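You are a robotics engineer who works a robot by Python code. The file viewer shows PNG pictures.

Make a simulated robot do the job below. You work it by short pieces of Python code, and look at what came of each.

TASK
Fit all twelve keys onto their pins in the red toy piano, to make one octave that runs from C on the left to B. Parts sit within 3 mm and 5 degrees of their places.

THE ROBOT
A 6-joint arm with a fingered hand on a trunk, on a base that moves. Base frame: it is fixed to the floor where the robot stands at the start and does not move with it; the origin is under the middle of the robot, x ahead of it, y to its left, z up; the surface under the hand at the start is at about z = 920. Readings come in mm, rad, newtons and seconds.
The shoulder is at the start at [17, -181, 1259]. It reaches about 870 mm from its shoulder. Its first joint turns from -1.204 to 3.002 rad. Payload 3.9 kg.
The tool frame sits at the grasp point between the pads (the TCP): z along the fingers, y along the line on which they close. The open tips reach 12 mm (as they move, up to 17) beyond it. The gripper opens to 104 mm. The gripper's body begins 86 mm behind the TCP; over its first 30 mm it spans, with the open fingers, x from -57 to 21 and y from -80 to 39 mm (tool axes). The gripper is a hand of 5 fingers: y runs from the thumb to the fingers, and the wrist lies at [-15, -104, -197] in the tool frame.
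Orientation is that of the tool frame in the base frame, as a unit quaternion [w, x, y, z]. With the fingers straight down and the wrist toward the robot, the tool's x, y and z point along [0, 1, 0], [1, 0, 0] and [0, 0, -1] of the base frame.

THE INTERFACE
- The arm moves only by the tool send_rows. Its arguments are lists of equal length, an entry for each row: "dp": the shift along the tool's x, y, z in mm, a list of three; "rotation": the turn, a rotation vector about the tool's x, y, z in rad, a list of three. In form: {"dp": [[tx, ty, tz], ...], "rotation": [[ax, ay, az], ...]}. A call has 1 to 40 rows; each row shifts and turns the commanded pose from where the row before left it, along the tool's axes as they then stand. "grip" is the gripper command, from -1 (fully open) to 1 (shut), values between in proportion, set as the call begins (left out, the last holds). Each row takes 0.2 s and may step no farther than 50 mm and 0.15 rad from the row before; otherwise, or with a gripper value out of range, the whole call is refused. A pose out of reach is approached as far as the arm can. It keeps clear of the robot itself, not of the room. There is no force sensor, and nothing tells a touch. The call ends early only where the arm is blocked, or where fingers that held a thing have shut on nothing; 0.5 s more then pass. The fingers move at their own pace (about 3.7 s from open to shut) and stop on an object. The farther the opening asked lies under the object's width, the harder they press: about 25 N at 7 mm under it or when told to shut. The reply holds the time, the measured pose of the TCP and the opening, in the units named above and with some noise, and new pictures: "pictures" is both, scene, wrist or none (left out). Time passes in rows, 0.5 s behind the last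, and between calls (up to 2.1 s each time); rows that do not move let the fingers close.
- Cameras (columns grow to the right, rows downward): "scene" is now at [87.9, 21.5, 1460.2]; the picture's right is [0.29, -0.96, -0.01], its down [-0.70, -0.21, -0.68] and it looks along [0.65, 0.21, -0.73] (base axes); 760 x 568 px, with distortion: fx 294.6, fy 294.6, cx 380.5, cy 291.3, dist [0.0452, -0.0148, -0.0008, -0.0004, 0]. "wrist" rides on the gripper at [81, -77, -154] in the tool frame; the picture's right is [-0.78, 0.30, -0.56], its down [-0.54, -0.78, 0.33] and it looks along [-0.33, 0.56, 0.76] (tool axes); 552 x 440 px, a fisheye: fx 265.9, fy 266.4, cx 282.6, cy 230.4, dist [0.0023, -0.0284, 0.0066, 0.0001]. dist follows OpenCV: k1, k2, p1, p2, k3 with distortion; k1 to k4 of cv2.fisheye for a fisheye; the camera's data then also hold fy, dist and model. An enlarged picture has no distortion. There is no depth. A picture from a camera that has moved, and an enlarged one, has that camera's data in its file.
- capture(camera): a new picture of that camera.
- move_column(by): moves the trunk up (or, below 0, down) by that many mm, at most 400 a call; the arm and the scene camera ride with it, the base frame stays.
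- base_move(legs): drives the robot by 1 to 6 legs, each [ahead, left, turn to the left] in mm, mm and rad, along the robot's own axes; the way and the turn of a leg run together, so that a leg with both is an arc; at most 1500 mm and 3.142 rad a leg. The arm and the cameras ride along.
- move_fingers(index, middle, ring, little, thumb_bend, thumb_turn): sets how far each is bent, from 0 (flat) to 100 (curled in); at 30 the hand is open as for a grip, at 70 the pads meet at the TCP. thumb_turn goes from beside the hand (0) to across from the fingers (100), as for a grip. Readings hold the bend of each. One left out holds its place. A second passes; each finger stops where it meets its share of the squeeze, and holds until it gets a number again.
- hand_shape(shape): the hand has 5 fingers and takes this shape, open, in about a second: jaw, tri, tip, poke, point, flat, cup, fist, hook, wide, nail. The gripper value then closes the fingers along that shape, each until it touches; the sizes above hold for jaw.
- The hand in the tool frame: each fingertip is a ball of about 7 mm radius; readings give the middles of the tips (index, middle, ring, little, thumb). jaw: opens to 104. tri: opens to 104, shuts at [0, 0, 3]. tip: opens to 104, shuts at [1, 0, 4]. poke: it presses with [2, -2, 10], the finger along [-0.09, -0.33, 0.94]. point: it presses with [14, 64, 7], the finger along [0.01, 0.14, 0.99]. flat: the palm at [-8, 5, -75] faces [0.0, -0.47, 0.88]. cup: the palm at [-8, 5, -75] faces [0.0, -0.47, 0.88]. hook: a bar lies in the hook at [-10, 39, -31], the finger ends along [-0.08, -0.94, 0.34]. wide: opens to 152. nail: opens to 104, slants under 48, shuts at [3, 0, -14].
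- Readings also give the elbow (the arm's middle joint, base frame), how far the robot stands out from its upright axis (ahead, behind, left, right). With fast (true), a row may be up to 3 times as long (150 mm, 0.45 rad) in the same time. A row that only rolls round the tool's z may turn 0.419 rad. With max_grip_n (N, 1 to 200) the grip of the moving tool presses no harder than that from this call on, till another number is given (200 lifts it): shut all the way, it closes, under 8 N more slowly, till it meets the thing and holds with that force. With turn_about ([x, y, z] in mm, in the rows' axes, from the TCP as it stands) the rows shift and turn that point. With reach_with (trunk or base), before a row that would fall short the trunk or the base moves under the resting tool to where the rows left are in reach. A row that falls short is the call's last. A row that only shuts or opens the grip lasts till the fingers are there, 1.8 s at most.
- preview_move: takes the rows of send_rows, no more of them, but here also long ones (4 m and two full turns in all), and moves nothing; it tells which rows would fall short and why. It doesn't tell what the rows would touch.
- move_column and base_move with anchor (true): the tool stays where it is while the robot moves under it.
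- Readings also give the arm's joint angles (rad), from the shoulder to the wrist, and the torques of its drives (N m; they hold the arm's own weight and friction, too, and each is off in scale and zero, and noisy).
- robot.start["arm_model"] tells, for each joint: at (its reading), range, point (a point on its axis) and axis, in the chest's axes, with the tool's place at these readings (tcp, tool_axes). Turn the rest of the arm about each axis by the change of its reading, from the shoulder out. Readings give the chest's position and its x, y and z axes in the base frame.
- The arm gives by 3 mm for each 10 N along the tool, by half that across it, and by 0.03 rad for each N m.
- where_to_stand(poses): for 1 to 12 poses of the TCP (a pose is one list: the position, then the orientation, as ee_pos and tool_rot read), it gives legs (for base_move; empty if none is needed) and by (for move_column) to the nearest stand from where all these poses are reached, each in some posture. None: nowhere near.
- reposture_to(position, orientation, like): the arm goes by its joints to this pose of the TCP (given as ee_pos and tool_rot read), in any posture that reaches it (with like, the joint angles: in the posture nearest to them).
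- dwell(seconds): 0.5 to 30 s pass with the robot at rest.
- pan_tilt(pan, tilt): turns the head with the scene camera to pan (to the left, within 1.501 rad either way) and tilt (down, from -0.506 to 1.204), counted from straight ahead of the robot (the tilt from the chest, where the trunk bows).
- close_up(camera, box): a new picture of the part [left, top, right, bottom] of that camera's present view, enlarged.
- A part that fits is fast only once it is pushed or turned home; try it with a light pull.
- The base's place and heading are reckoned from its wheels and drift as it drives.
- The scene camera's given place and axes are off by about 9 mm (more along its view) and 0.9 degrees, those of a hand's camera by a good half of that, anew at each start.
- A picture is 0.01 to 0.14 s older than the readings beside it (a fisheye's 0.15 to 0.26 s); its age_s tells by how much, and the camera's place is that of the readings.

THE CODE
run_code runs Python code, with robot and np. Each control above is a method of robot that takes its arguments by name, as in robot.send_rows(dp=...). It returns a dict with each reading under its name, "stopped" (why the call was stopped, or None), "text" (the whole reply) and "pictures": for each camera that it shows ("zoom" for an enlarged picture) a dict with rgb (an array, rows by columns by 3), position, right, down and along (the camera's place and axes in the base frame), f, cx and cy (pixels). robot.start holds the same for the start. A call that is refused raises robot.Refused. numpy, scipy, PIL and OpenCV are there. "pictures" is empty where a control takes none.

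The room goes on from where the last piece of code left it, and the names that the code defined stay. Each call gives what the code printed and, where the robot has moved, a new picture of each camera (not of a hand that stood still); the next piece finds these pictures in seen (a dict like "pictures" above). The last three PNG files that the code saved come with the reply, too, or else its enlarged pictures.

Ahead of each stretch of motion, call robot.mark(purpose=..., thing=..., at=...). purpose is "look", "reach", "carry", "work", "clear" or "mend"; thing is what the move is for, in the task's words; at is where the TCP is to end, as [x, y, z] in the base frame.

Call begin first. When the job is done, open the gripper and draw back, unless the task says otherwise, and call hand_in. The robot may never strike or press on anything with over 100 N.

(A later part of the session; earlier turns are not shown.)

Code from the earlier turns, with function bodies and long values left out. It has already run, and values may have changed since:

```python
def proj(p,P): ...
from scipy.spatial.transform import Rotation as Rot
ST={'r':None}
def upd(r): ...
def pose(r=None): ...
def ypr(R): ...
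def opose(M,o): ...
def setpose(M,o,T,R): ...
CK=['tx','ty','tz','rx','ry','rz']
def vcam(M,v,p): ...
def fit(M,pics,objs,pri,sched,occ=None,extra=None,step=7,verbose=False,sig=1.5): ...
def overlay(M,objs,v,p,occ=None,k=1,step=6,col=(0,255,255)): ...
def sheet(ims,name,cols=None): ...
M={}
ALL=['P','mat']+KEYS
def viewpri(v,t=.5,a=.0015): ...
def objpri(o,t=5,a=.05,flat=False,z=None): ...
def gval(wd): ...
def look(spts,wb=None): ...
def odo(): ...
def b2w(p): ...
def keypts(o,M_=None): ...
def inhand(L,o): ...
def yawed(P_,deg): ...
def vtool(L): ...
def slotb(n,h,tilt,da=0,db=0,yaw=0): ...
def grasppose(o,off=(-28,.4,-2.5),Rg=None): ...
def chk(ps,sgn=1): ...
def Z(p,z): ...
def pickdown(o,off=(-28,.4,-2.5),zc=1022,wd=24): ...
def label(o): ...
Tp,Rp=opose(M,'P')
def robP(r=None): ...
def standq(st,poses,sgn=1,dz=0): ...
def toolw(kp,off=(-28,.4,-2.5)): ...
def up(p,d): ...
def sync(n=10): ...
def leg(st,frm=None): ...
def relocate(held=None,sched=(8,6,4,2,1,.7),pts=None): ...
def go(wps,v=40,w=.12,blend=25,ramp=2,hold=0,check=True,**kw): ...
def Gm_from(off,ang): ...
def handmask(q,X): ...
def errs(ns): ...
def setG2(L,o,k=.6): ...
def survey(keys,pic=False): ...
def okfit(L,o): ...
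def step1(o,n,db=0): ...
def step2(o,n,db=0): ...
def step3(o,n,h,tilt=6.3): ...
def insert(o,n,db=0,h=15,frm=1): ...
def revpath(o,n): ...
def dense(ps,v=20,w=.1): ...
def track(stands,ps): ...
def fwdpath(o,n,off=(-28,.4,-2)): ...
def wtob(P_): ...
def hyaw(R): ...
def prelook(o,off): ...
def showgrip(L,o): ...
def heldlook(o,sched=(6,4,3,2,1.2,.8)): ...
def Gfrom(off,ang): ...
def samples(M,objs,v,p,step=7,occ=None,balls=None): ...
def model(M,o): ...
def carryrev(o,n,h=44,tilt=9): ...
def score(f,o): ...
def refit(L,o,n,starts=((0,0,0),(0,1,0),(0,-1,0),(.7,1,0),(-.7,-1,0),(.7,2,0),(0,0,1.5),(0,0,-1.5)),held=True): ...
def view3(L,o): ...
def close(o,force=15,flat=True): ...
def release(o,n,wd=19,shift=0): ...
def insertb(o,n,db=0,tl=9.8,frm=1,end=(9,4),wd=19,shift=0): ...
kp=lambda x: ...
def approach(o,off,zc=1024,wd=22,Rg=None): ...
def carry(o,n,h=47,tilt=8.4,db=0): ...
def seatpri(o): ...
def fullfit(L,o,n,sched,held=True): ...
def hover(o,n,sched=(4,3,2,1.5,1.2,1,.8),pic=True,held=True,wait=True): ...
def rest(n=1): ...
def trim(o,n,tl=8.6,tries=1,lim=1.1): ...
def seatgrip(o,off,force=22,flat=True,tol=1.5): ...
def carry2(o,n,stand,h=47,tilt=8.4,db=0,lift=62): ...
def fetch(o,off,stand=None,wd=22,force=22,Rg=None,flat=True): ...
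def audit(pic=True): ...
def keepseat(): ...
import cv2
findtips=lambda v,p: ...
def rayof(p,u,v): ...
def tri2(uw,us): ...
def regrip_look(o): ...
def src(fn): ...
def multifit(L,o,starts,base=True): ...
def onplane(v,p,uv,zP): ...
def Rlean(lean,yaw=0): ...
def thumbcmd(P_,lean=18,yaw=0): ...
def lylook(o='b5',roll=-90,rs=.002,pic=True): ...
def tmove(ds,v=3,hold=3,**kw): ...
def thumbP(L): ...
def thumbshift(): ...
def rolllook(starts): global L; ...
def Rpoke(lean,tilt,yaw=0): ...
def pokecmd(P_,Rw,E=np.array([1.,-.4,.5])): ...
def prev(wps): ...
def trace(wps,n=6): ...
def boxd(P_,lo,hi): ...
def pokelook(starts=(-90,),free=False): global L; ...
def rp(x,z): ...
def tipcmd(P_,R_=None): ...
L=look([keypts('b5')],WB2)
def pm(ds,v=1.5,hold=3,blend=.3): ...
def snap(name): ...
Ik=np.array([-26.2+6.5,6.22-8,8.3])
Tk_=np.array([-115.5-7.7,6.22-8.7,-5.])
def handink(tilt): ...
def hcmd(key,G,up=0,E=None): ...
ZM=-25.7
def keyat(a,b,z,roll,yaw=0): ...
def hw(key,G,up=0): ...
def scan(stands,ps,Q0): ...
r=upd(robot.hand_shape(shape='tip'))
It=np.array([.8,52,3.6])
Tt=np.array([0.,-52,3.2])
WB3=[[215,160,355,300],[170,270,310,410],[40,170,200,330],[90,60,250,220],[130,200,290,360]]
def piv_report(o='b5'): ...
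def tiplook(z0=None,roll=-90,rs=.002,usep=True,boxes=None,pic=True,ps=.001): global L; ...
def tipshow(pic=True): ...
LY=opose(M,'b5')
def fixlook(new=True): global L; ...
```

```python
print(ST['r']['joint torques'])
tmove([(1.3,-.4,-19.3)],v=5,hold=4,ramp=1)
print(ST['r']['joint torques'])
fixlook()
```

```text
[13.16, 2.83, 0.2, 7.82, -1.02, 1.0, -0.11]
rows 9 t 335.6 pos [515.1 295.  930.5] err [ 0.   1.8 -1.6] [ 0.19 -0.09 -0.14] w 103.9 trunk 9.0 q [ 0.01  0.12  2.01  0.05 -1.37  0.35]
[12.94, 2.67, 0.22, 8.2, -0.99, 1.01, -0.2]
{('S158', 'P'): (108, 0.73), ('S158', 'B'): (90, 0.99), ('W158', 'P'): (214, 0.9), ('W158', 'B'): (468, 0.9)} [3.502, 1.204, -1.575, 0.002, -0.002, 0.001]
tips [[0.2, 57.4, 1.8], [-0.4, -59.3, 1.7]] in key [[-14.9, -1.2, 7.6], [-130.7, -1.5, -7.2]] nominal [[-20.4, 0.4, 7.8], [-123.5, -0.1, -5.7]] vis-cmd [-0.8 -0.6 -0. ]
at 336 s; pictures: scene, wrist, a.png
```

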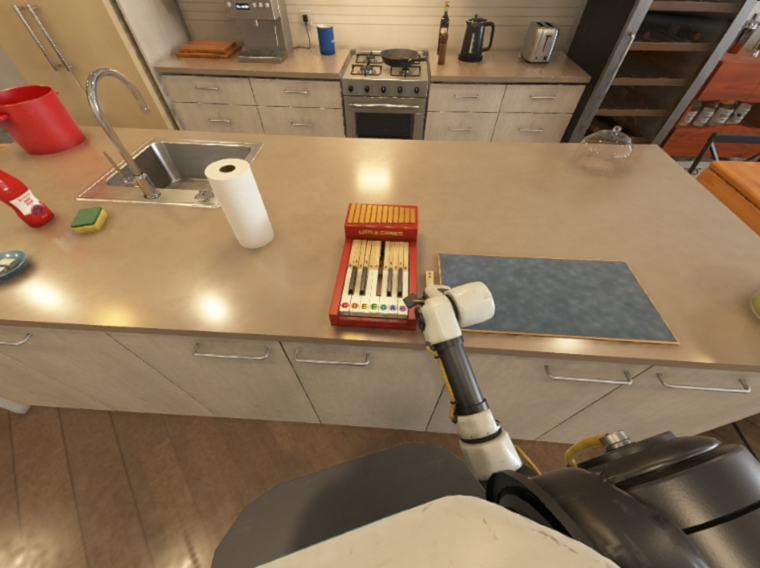

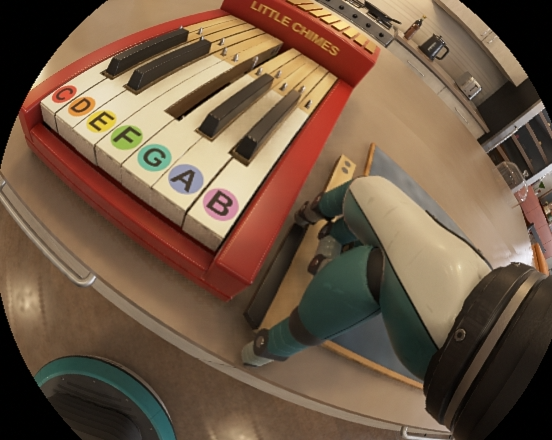

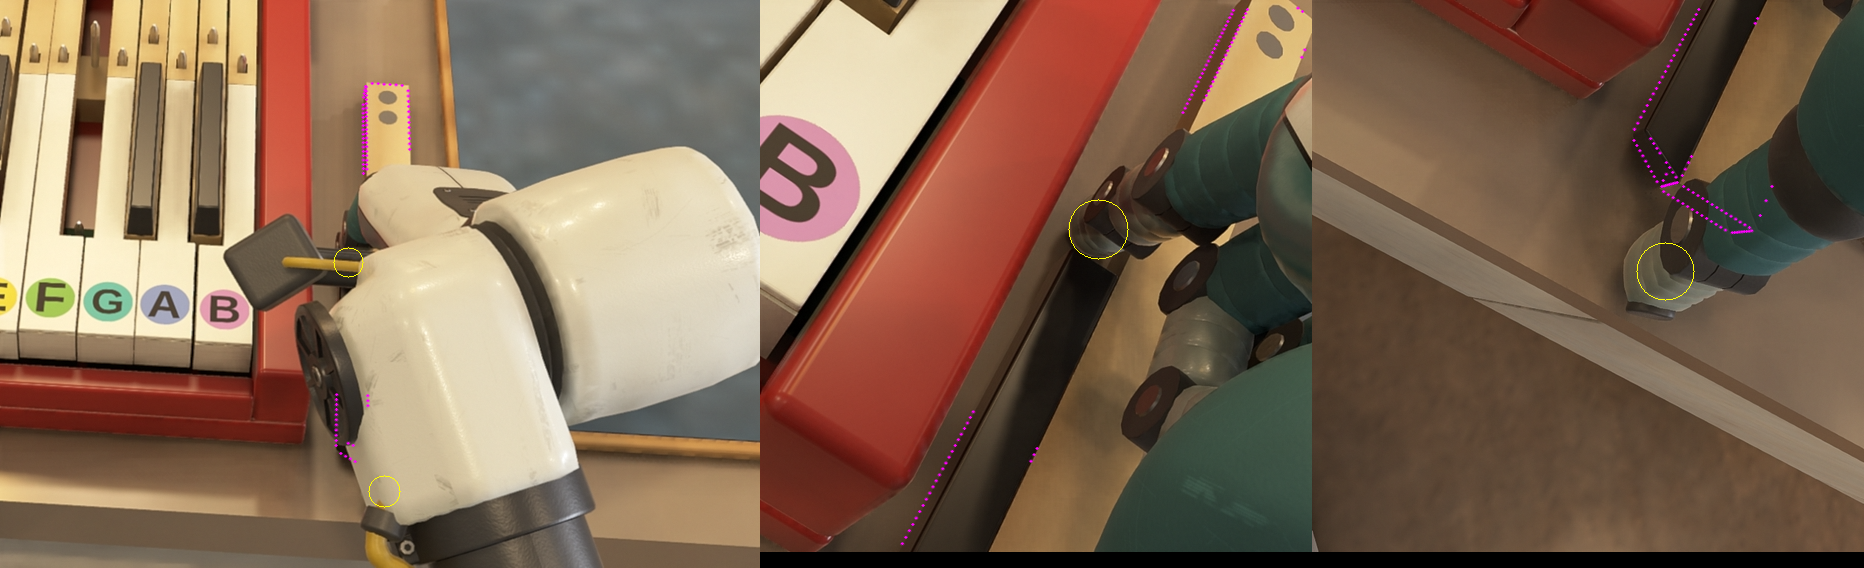

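```python
r=upd(robot.send_rows(dp=[[0,0,0]]*3,rotation=[[0,0,0]]*3,grip=gval(78),max_grip_n=9))
print(r['time'],r['grip_width'],r['joint torques'])
fixlook()
```

```text
337.2 90.2 [12.24, 2.68, 0.49, 7.84, -0.98, 0.95, -0.23]
{('S159', 'P'): (109, 0.7), ('S159', 'B'): (92, 0.98), ('W159', 'P'): (216, 0.91), ('W159', 'B'): (468, 0.91)} [3.519, 1.166, -1.676, 0.002, -0.002, 0.001]
tips [[0.7, 49.2, 3.4], [0.9, -50.3, 3.7]] in key [[-23.2, -0.0, 7.4], [-122.0, 0.1, -4.5]] nominal [[-20.4, 0.2, 7.8], [-123.5, -0.3, -5.6]] vis-cmd [-0.8 -0.6  0.2]
at 337 s; pictures: scene, wrist, a.png
```

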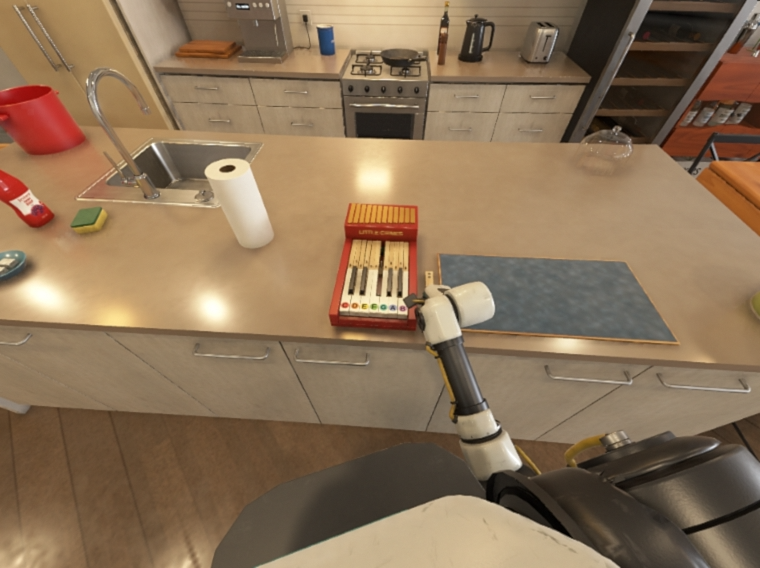

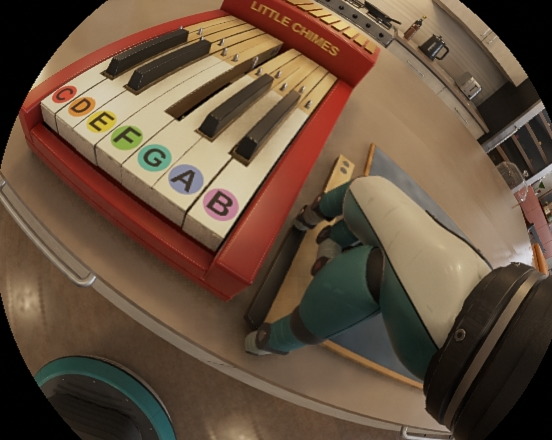

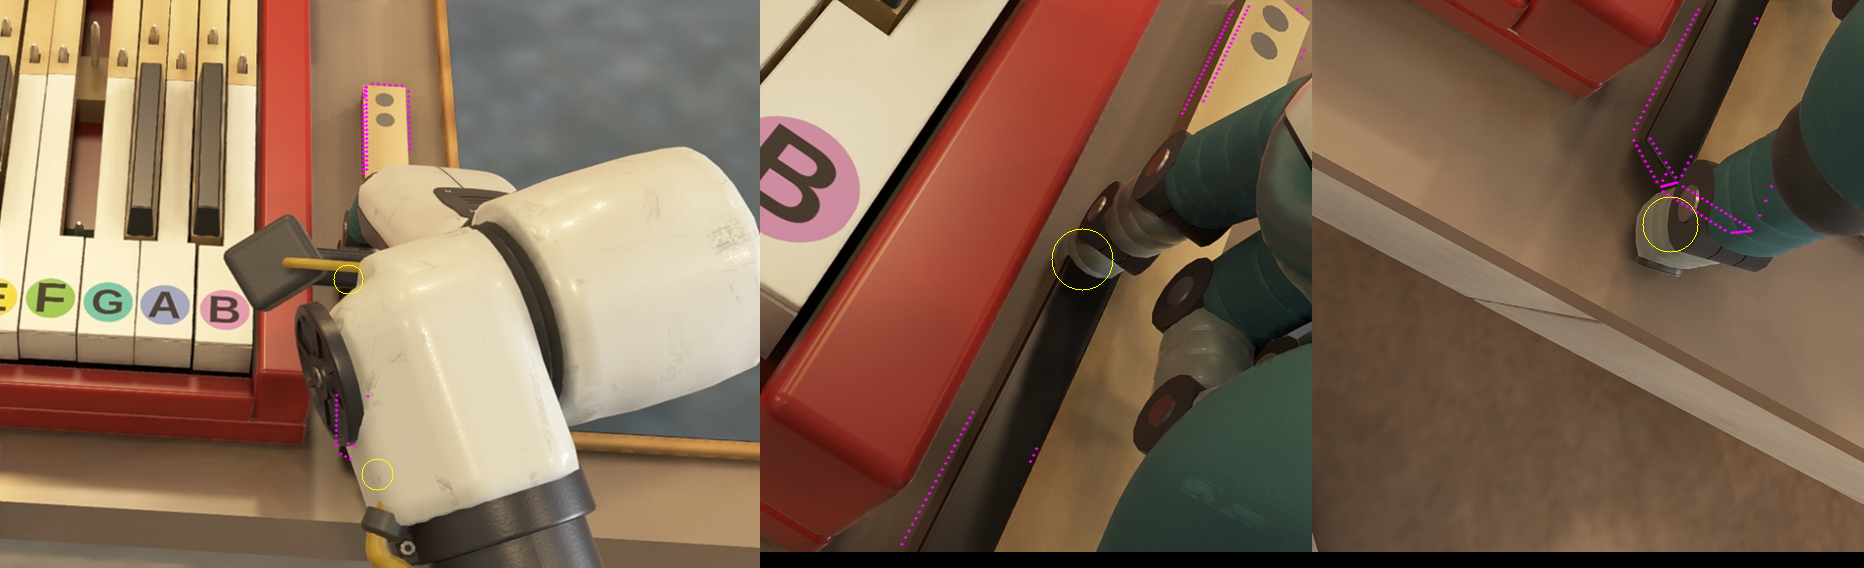

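```python
G0=L['G']; cg=ST['cmd']
tmove([(0,0,8),(12,-4,20)],v=4,hold=3,ramp=1,blend=3)
def heldpose(G):
    p,R=pose(); pw=b2w(p)+Rp@np.array([-.5,-2,1.6]); Rw_=odo()[0]@R; Rk=Rw_@G[1].T; return pw-Rk@G[0],Rk
setpose(M,'b5',*heldpose(G0)); fixlook()
pv,Rv=vtool(L); Rk=Rv@G0[1].T; setpose(M,'b5',pv-Rk@G0[0],Rk); tipshow()
```

```text
rows 11 t 339.5 pos [525.9 287.4 950.7] err [-0.5 -0.1 -1.4] [ 0.2   0.07 -0.12] w 90.8 trunk 9.0 q [ 0.06  0.16  2.02  0.09 -1.42  0.37]
{('S160', 'P'): (112, 0.52), ('S160', 'B'): (139, 0.9), ('W160', 'P'): (241, 0.94), ('W160', 'B'): (598, 0.91)} [1.499, 1.272, -1.908, -0.002, 0.002, -0.002]
tips [[0.7, 49.2, 3.4], [0.0, -52.2, 3.8]] in key [[-22.9, -0.8, 7.7], [-123.5, -0.5, -5.6]] nominal [[-20.2, -0.6, 8.2], [-123.2, -1.0, -5.7]] vis-cmd [-0.7 -2.   0.9]
tips [[0.7, 49.2, 3.4], [0.0, -52.2, 3.8]] in key [[-23.2, -0.0, 7.4], [-123.7, 0.3, -5.6]] nominal [[-20.4, 0.2, 7.8], [-123.5, -0.3, -5.6]] vis-cmd [-0.7 -2.   0.9]
at 340 s; pictures: scene, wrist, a.png
```

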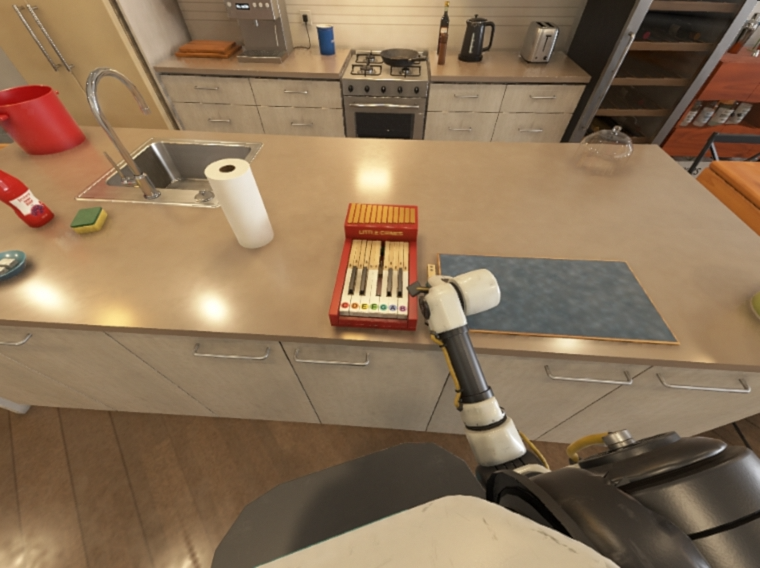

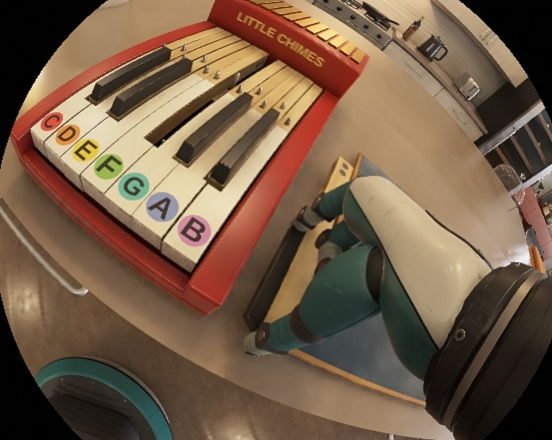

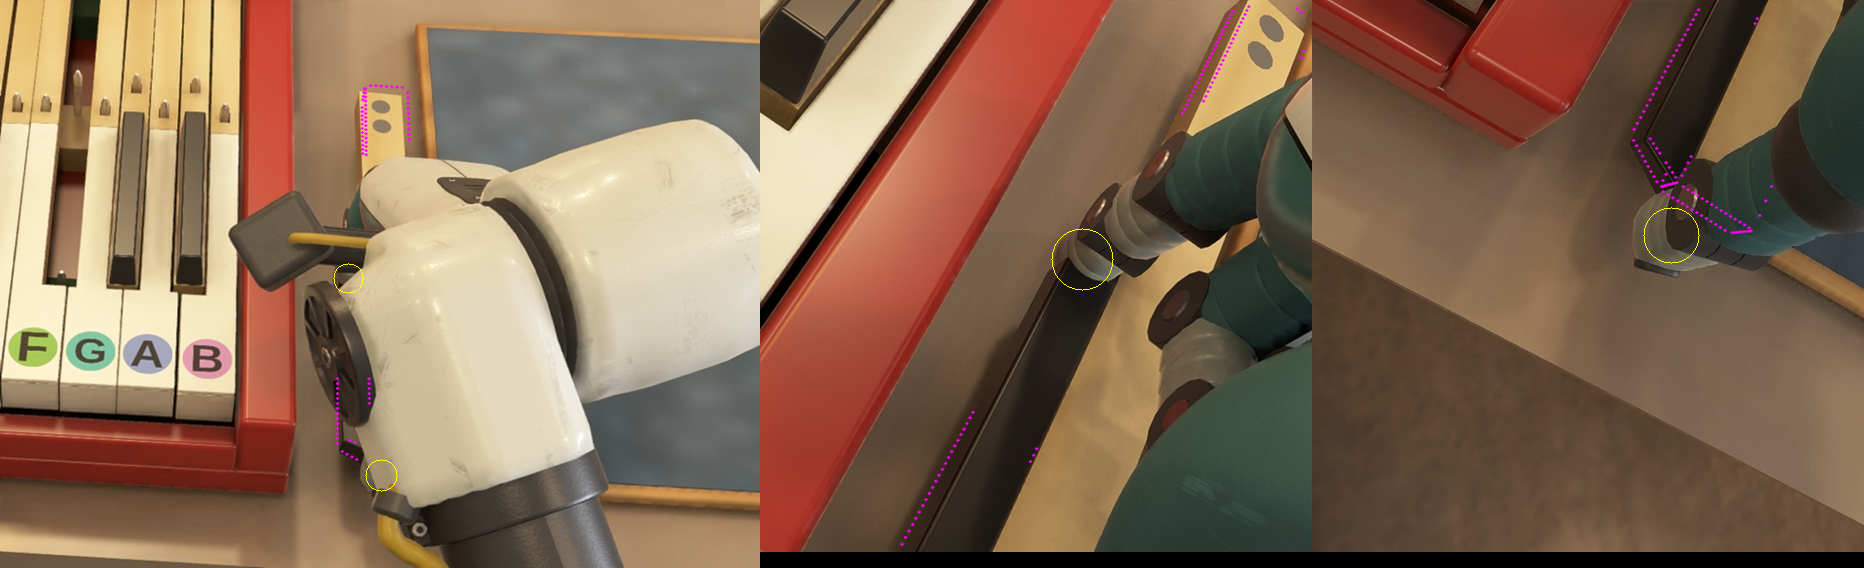

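```python
A=odo()[0].T@Rp
w1=[(cg[0]+A@[18,-25,29],cg[1]),(cg[0]+A@[47,-160,27],cg[1]),(cg[0]+A@[47,-165,7.2],cg[1])]
robot.mark(purpose='mend',thing=label('b5'),at=w1[-1][0].tolist())
go(w1,v=14,blend=[8,8],ramp=3,hold=3)
print(ST['r']['joint torques'])
K1=(LY[0]+Rp@[47,-165,7.8],LY[1]); setpose(M,'b5',*K1); fixlook()
```

```text
rows 19 t 343.4 pos [537.2 122.4 938.8] err [-0.2 -0.7 -0.5] [ 0.19 -0.1  -0.05] w 90.9 trunk 9.0 q [-0.17  0.86  1.88  0.62 -0.99  0.61]
[9.62, 12.46, 0.27, 5.25, -1.2, 0.65, -0.17]
{('W161', 'P'): (4, 0.5), ('W161', 'B'): (100, 1.0)} [1.53, -0.072, -0.683, 0.002, -0.0, -0.001]
tips [[-0.2, 50.0, 5.4], [0.0, -52.2, 3.8]] in key [[-21.6, 1.9, 6.1], [-123.0, 0.2, -6.4]] nominal [[-19.7, -0.0, 7.1], [-122.8, -0.4, -6.5]] vis-cmd [-0.1 -1.4  1. ]
at 343 s; pictures: scene, wrist, a.png
```

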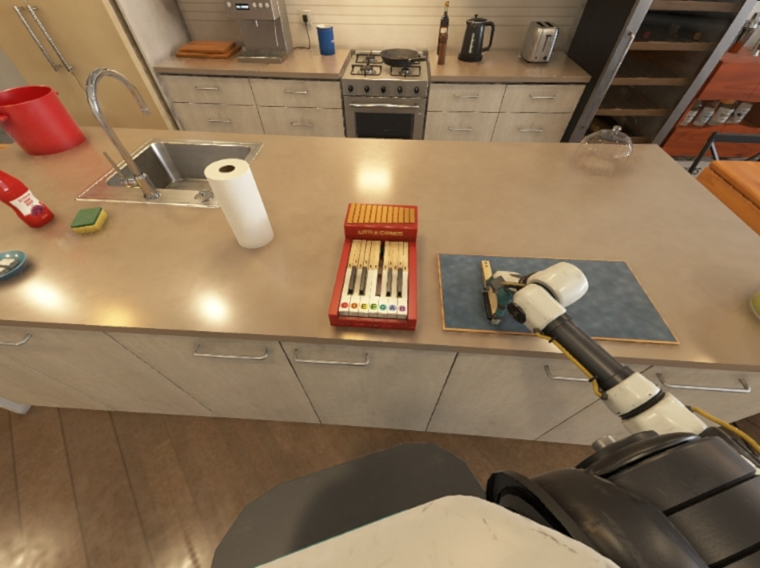

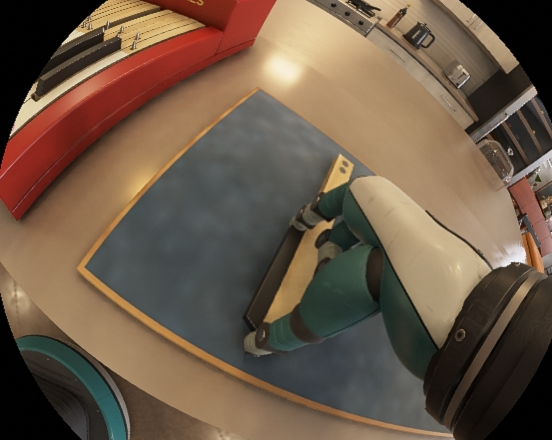

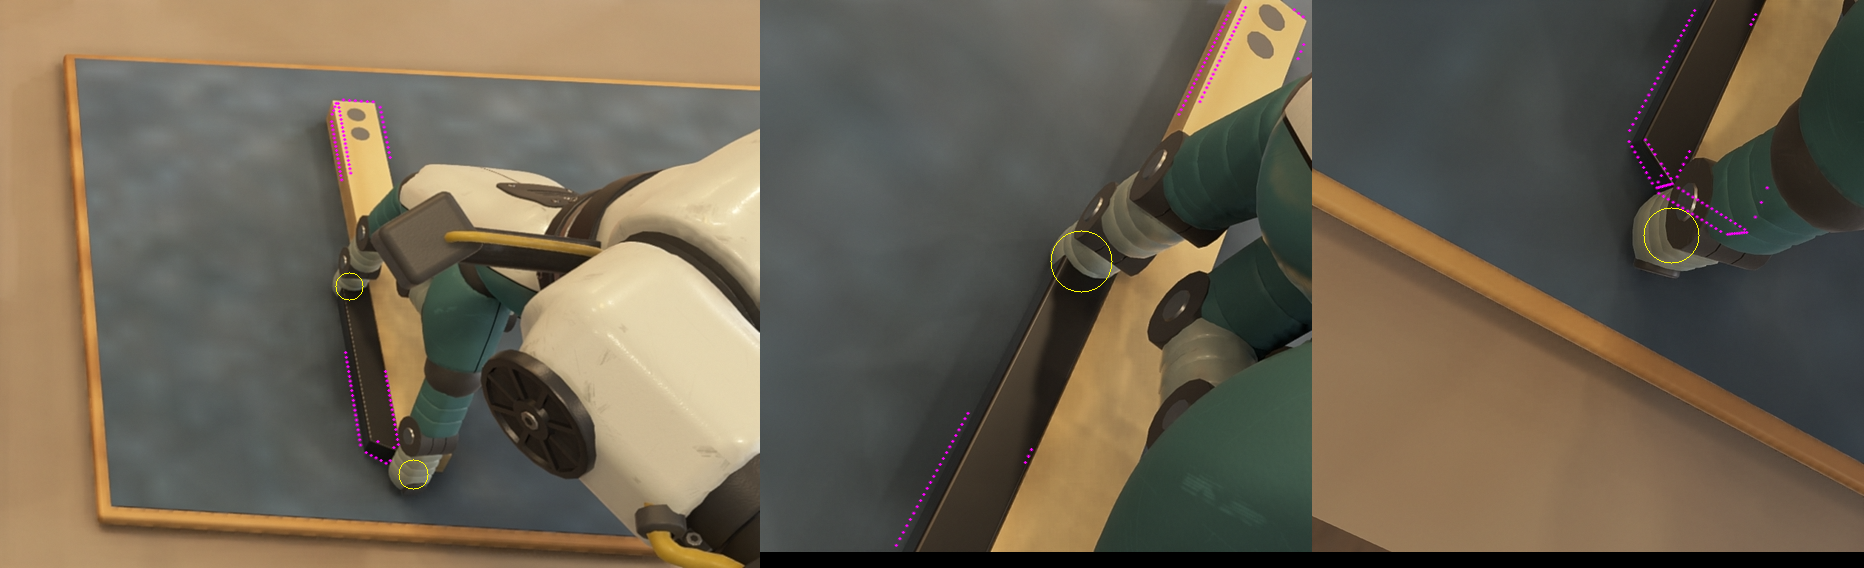

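```python
It=np.array([.4,50,3.8]); Tt=np.array([0.,-51.5,3.7])
def roll_about(c,deg,d=(0,0,0)):
    p,R=c; m=p+R@((It+Tt)/2); u=R@(It-Tt); u/=np.linalg.norm(u); Q=Rot.from_rotvec(u*np.radians(deg)).as_matrix()
    return (m+Q@(p-m)+odo()[0].T@Rp@np.array(d,float),Q@R)
c1=ST['cmd']
r=upd(robot.send_rows(dp=[[0,0,0]],rotation=[[0,0,0]],grip=-1))
go([roll_about(c1,-10,(0,1.5,3)),roll_about(c1,-40,(0,1.8,3)),roll_about(c1,-50,(0,1.8,2.2))],v=4,w=.08,blend=.5,ramp=1,hold=4)
print(ST['r']['joint torques'],ST['r']['grip_width'])
fixlook()
```

```text
rows 16 t 349.1 pos [538.5 130.6 941.4] err [0.7 2.6 0.6] [0.09 0.25 0.19] w 98.7 trunk 9.0 q [ 0.08  0.17  1.7  -0.62 -1.26  0.06]
[14.48, 3.93, 0.35, 8.08, -1.49, 0.7, -0.1] 98.7
Traceback (most recent call last):
  File "code180", line 9, in <module>
    fixlook()
    ~~~~~~~^^
  File "code175", line 7, in fixlook
    f_=fit(M,L['pics'],['P']+oth,pr,(3,2,1.5,1,.8),occ=ALL)
ValueError: need at least one array to concatenate
at 349 s; pictures: scene, wrist, 1637_zoom.png, 1638_zoom.png, 1639_zoom.png
```

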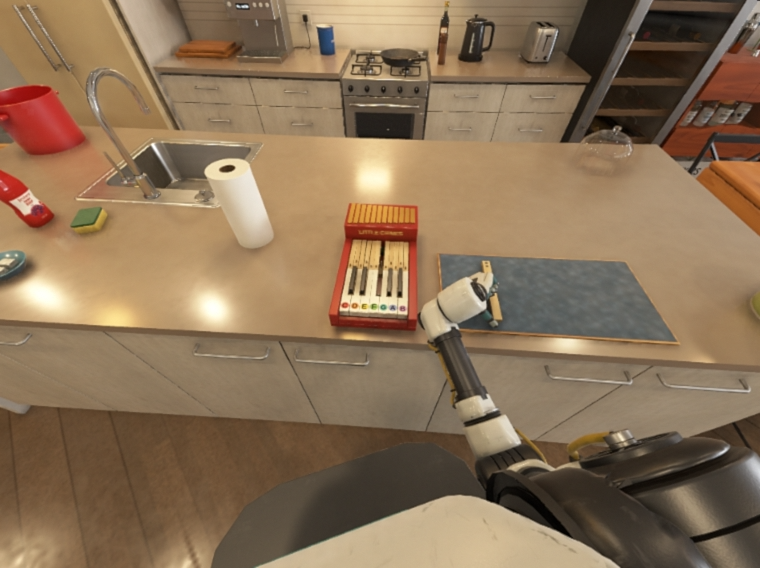

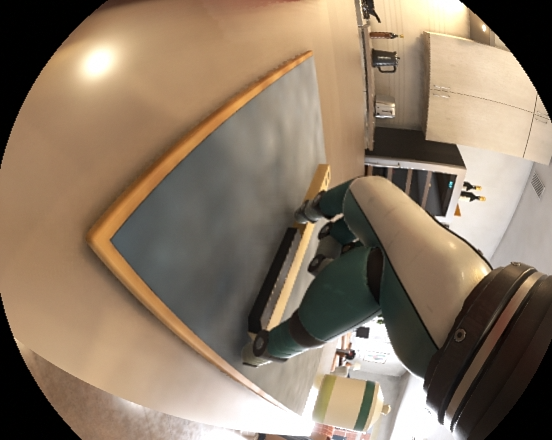

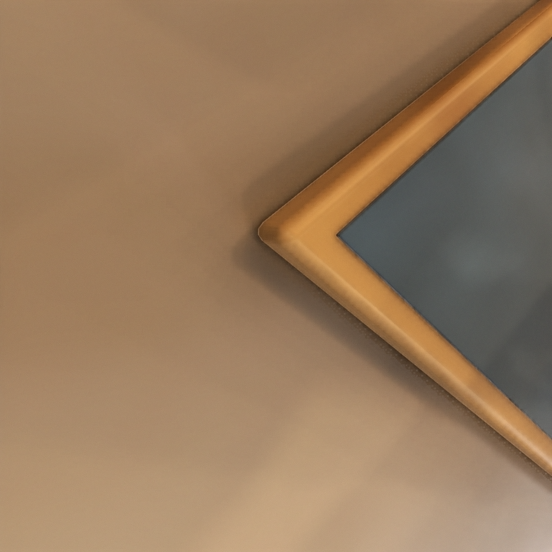

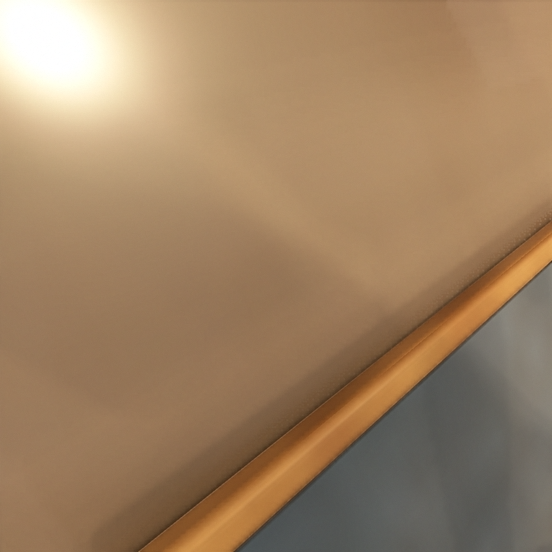

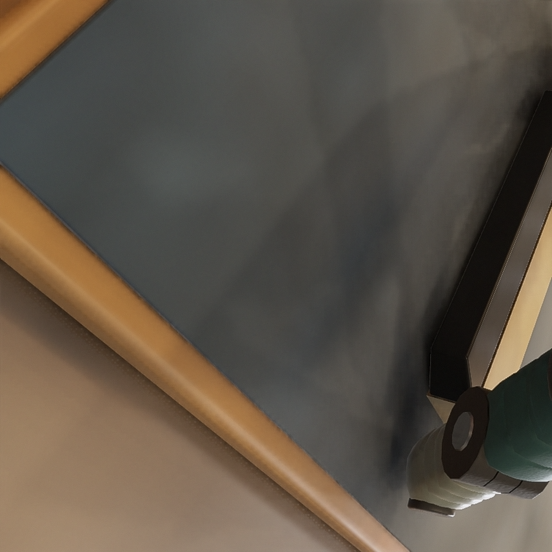

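```python
def keylook(new=True,z0=None,roll=-90,rs=.002,ps=.001,t=2,sched=(2,1.5,1,.8)):
    global L
    if new: L=look([keypts('b5')],[WB3[0],WB3[1],[220,210,330,350]])
    pr={**viewpri(L['sv'],.4,.0008),**viewpri(L['wv'],1.5,.003)}
    for k,v in zip(CK,[2,.5,-1,0,0,0]): M[L['wv']+'.'+k]=v; pr[L['wv']+'.'+k]=(v,pr[L['wv']+'.'+k][1])
    pk=objpri('b5',t,.03); pk['b5.pit']=(0,ps); pk['b5.rol']=(None if roll is None else np.radians(roll),rs)
    if z0 is not None: pk['b5.z']=(Tp[2]+z0,.3)
    pr.update(pk); L['f']=fit(M,L['pics'],['b5'],pr,sched,occ=ALL)
    print(L['f']['st'],[round(float(M[L['wv']+'.'+k]),3) for k in CK]); piv_report(); tipshow()
setpose(M,'b5',*K1); keylook(False,ZM+6.22)
```

```text
{('S162', 'b5'): (32, 0.94), ('W162', 'b5'): (169, 0.79)} [1.868, 0.722, -0.038, -0.001, 0.0, 0.001]
key [ -11.4 -298.8  -19.5] [ -0.5   0.  -90. ]
tips [[0.3, 58.5, 2.1], [0.5, -58.7, 2.6]] in key [[-11.8, -3.3, 11.7], [-128.3, -3.4, -1.4]] nominal [[-20.2, -2.0, 9.7], [-121.0, -2.9, -1.7]] vis-cmd [0.1 0.3 1.5]
at 349 s; pictures: a.png
```

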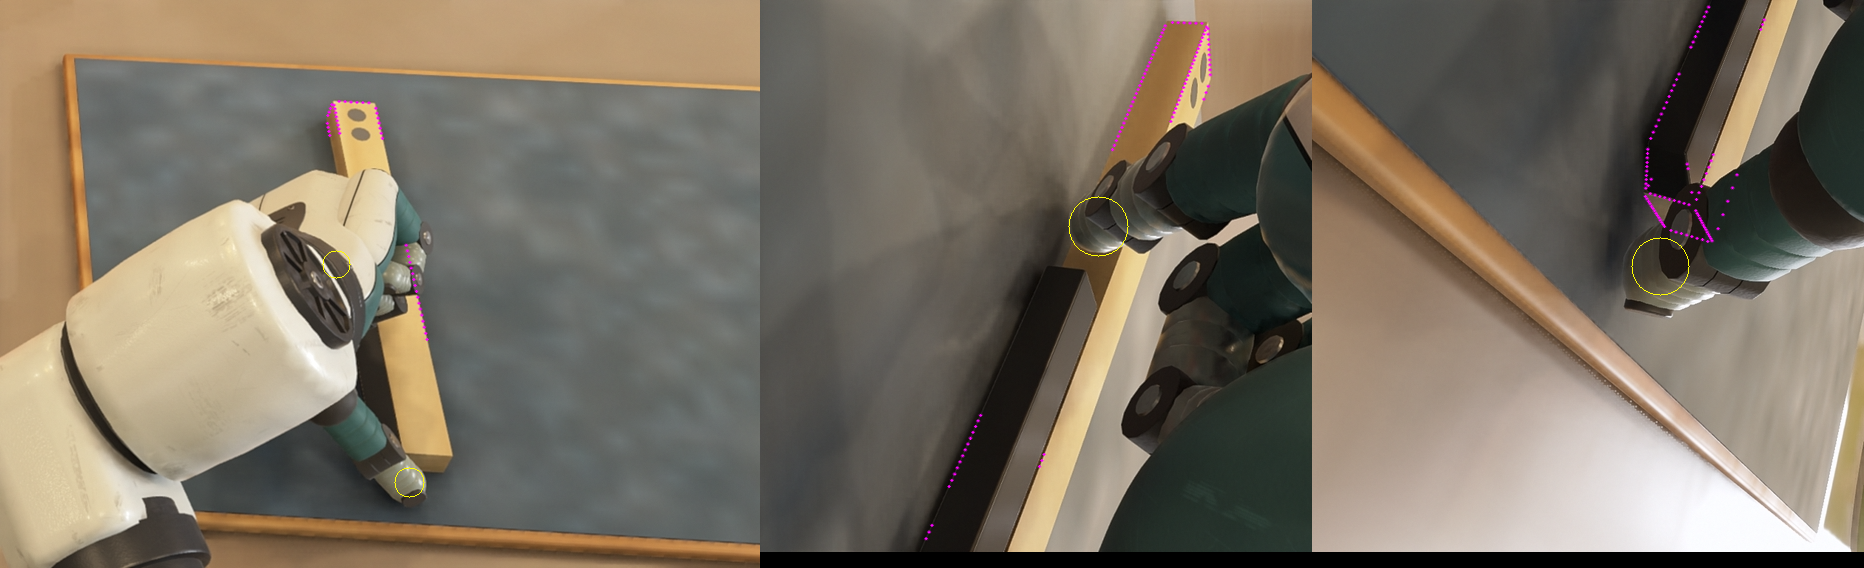

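```python
tmove([(-.8,-2.0,-1.7)],v=1.5,hold=3)
keylook(True,ZM+6.22,t=.4)
g=L['G']; i_=g[0]+g[1]@It; t_=g[0]+g[1]@Tt
if abs(i_[1])<2 and 6<i_[2]<9.3 and abs(t_[1])<2.6:
    r=upd(robot.send_rows(dp=[[0,0,0]]*3,rotation=[[0,0,0]]*3,grip=gval(78),max_grip_n=10)); print(r['time'],r['grip_width'])
    keylook(True,ZM+6.22,t=1,rs=.02)
```

```text
rows 5 t 350.2 pos [537.4 127.8 938.8] err [ 0.7  1.7 -0.3] [0.09 0.25 0.19] w 98.7 trunk 9.0 q [ 0.07  0.18  1.7  -0.61 -1.26  0.07]
{('S163', 'b5'): (22, 0.91), ('W163', 'b5'): (172, 0.53)} [2.471, 1.049, -1.46, 0.0, -0.001, -0.001]
key [ -11.3 -298.6  -19.5] [ -1.6  -0.  -90. ]
tips [[0.3, 58.5, 2.1], [0.5, -58.7, 2.6]] in key [[-12.0, -1.1, 9.4], [-128.2, -1.5, -6.0]] nominal [[-20.3, 0.2, 7.3], [-120.9, -0.9, -6.2]] vis-cmd [0.9 0.3 1. ]
351.8 89.5
{('S164', 'b5'): (11, 0.73), ('W164', 'b5'): (147, 0.37)} [2.093, 1.246, -1.21, -0.001, 0.001, 0.001]
key [ -11.  -299.1  -19.5] [ -2.    0.  -90.2]
tips [[0.8, 48.7, 5.1], [0.2, -52.0, 2.9]] in key [[-22.1, 1.4, 6.5], [-122.0, -1.1, -6.3]] nominal [[-20.9, 0.2, 7.2], [-121.4, -0.6, -6.9]] vis-cmd [ 0.7 -0.   1. ]
at 352 s; pictures: scene, wrist, a.png
```

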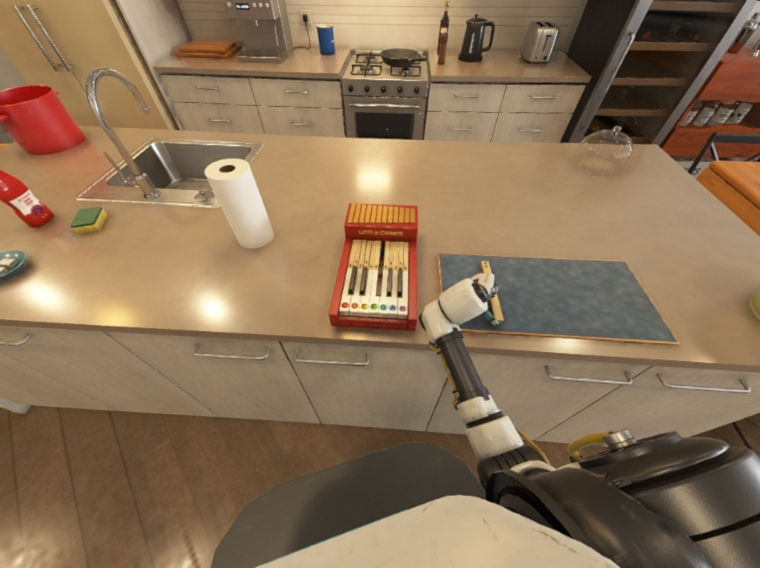

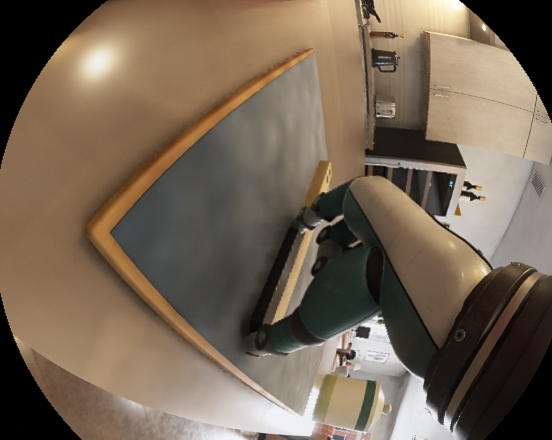

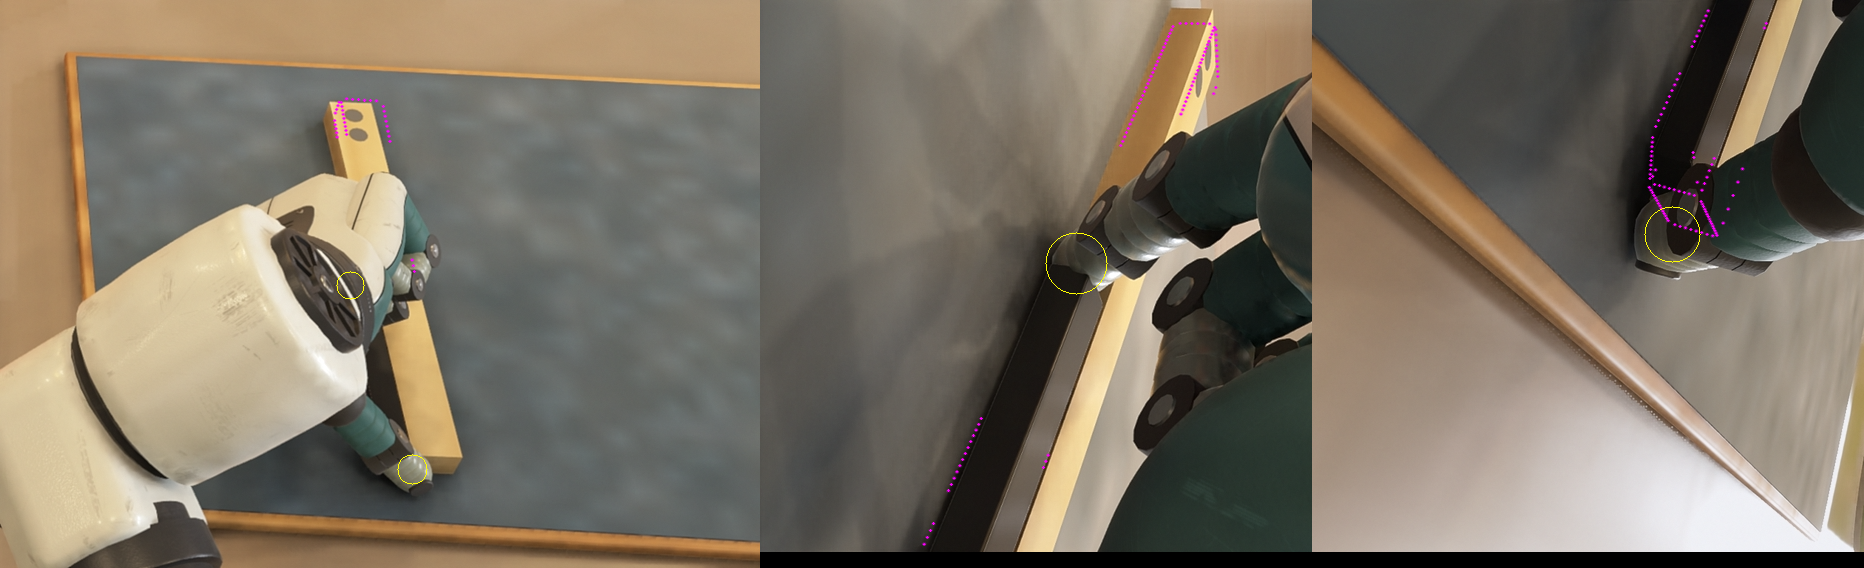

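```python
setpose(M,'b5',*keyat(-11.2,-298.9,ZM+6.22,-90,.7)); keylook(False,ZM+6.22,t=1,rs=.01,sched=(1.2,1,.8))
G1=L['G']; EH=np.array([.3,-.7,1.])
def keyroll(a,b,hP,roll,yaw):
    R_=Rp@Rot.from_euler('ZYX',[yaw,0,roll],degrees=True).as_matrix(); return (Tp+Rp@np.array([a,b,ZM+hP])-R_@[0,6.22,-19.93],R_)
path=[keyroll(-11,-318.8,8,-88,.7),keyroll(-11,-305,11,-65,3),keyroll(-11,-285,11,-40,6),keyroll(-11,-262,10,-8,10)]
seq=[hcmd(k,G1) for k in path]
for p,R in seq+[hcmd(keyroll(-11,-262,0,-6,10),G1)]:
    f=lambda x:(Rp.T@(b2w(p+R@np.array(x))-Tp)-[0,0,ZM]).round().tolist()
    print('wrist',f([-15,-104,-197]),'cam',f([81,-77,-154]),'little',f([-50,15,-35]),f([-58,0,-70]))
print(prev(seq))
```

```text
{('S164', 'b5'): (22, 0.86), ('W164', 'b5'): (142, 0.57)} [2.146, 0.715, -0.561, 0.0, -0.001, -0.001]
key [ -11.7 -297.9  -19.6] [ -0.2  -0.  -90. ]
tips [[0.8, 48.7, 5.1], [0.2, -52.0, 2.9]] in key [[-20.4, 2.1, 6.1], [-120.6, -0.8, -3.7]] nominal [[-19.1, 0.9, 6.8], [-120.0, -0.3, -4.3]] vis-cmd [1.5 0.  0.4]
wrist [-197.0, -194.0, 178.0] cam [-176.0, -145.0, 84.0] little [-64.0, -310.0, 76.0] [-80.0, -296.0, 108.0]
wrist [-198.0, -265.0, 217.0] cam [-180.0, -182.0, 149.0] little [-62.0, -326.0, 77.0] [-79.0, -326.0, 112.0]
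wrist [-190.0, -346.0, 218.0] cam [-179.0, -242.0, 191.0] little [-58.0, -334.0, 62.0] [-73.0, -350.0, 95.0]
wrist [-167.0, -438.0, 163.0] cam [-163.0, -334.0, 195.0] little [-51.0, -335.0, 30.0] [-62.0, -367.0, 50.0]
wrist [-166.0, -443.0, 148.0] cam [-162.0, -340.0, 183.0] little [-51.0, -336.0, 17.0] [-62.0, -368.0, 36.0]
every row is in reach
fingertips at the last pose, as now bent (base frame): [[590.0, 147.0, 965.0], [537.0, 99.0, 1001.0], [535.0, 81.0, 995.0], [536.0, 69.0, 992.0], [491.0, 140.0, 956.0]]
at 352 s; pictures: scene, wrist, a.png
```

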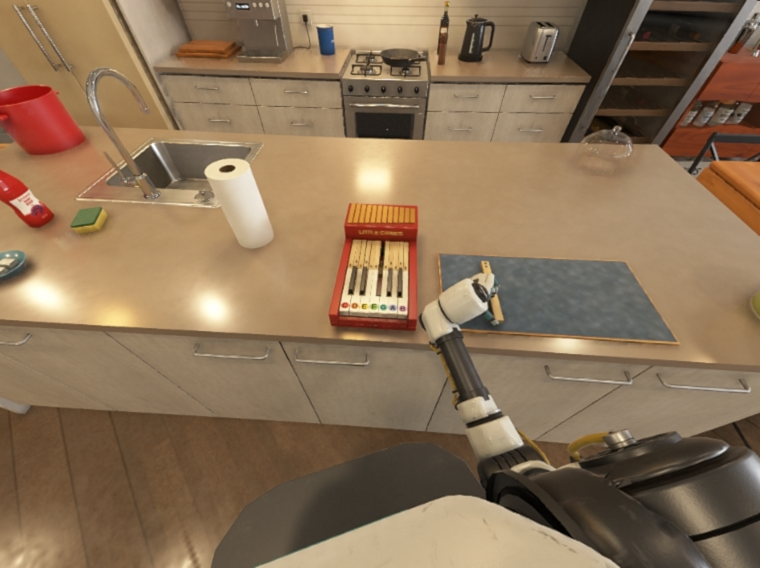

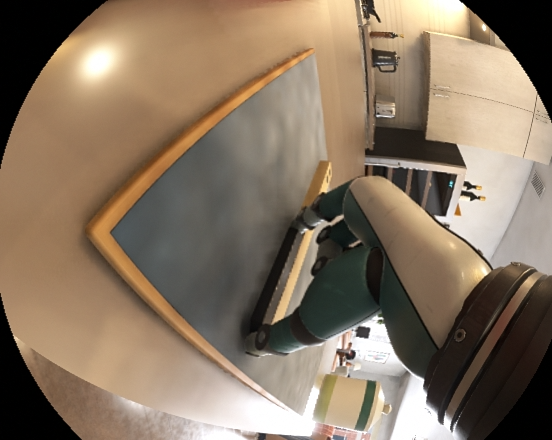

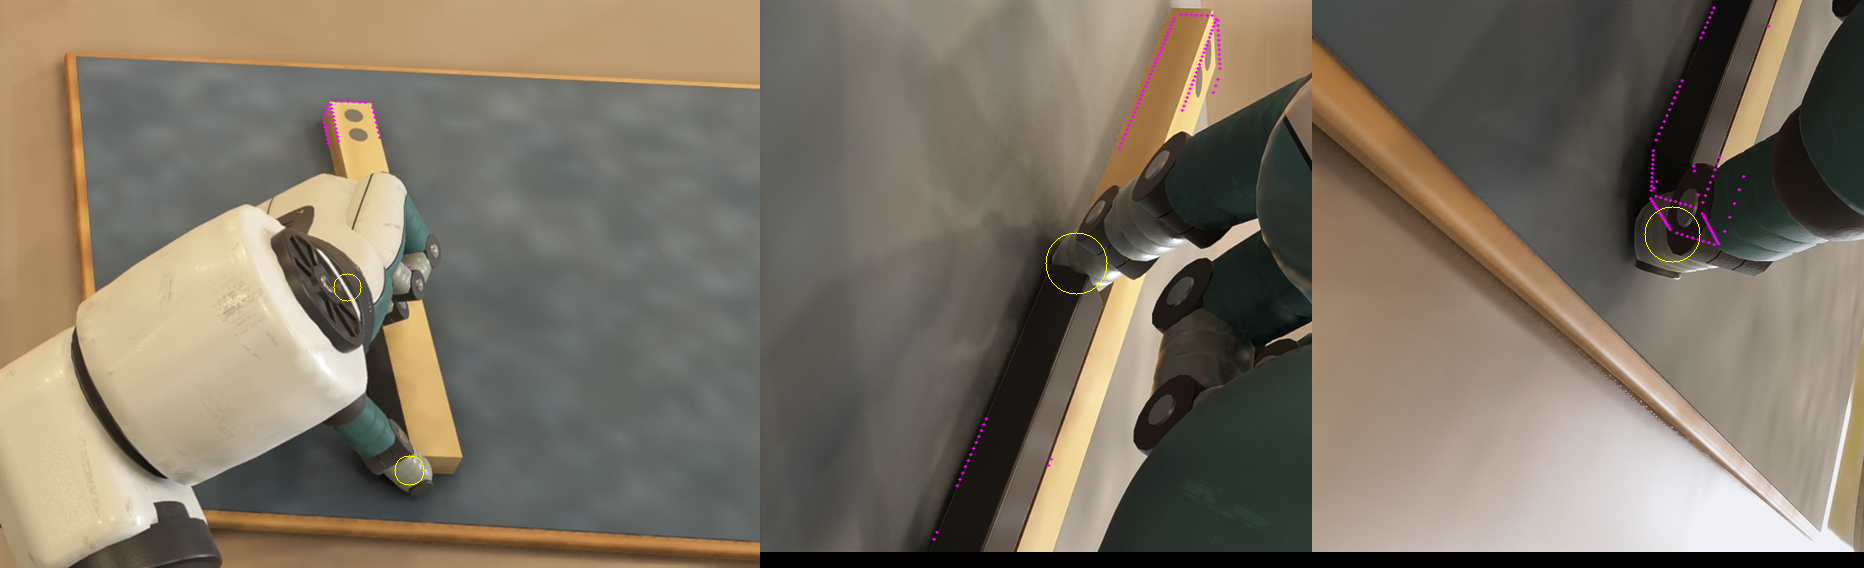

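```python
robot.mark(purpose='mend',thing=label('b5'),at=hcmd(keyroll(-11,-262,0,-6,10),G1)[0].tolist())
go(seq,v=5,w=.09,blend=3,ramp=2,hold=4)
print(ST['r']['elbow'],ST['r']['grip_width'])
setpose(M,'b5',*path[-1]); keylook(True,None,None,rs=.1,ps=.04,t=3,sched=(4,3,2,1.5,1,.8))
```

```text
rows 24 t 356.7 pos [541.6 140.7 963. ] err [-1.3 -0.  -1.3] [ 0.1  -0.21 -0.08] w 89.8 trunk 9.0 q [-0.25  1.16  1.68  1.85 -0.52 -0.01]
[135.5, -18.0, 1208.3] 89.8
{('S165', 'b5'): (198, 0.87), ('W165', 'b5'): (196, 0.8)} [0.312, -1.07, 0.279, 0.001, -0.002, -0.001]
key [ -11.1 -263.8    3. ] [10.5 -1.1 -7.2]
tips [[1.3, 48.9, 4.7], [-0.9, -52.1, 2.9]] in key [[-20.9, 1.5, 6.8], [-121.4, -1.9, -2.9]] nominal [[-19.8, 0.2, 6.8], [-120.8, -0.7, -2.7]] vis-cmd [-1.  -0.4 -1.4]
at 357 s; pictures: scene, wrist, a.png
```

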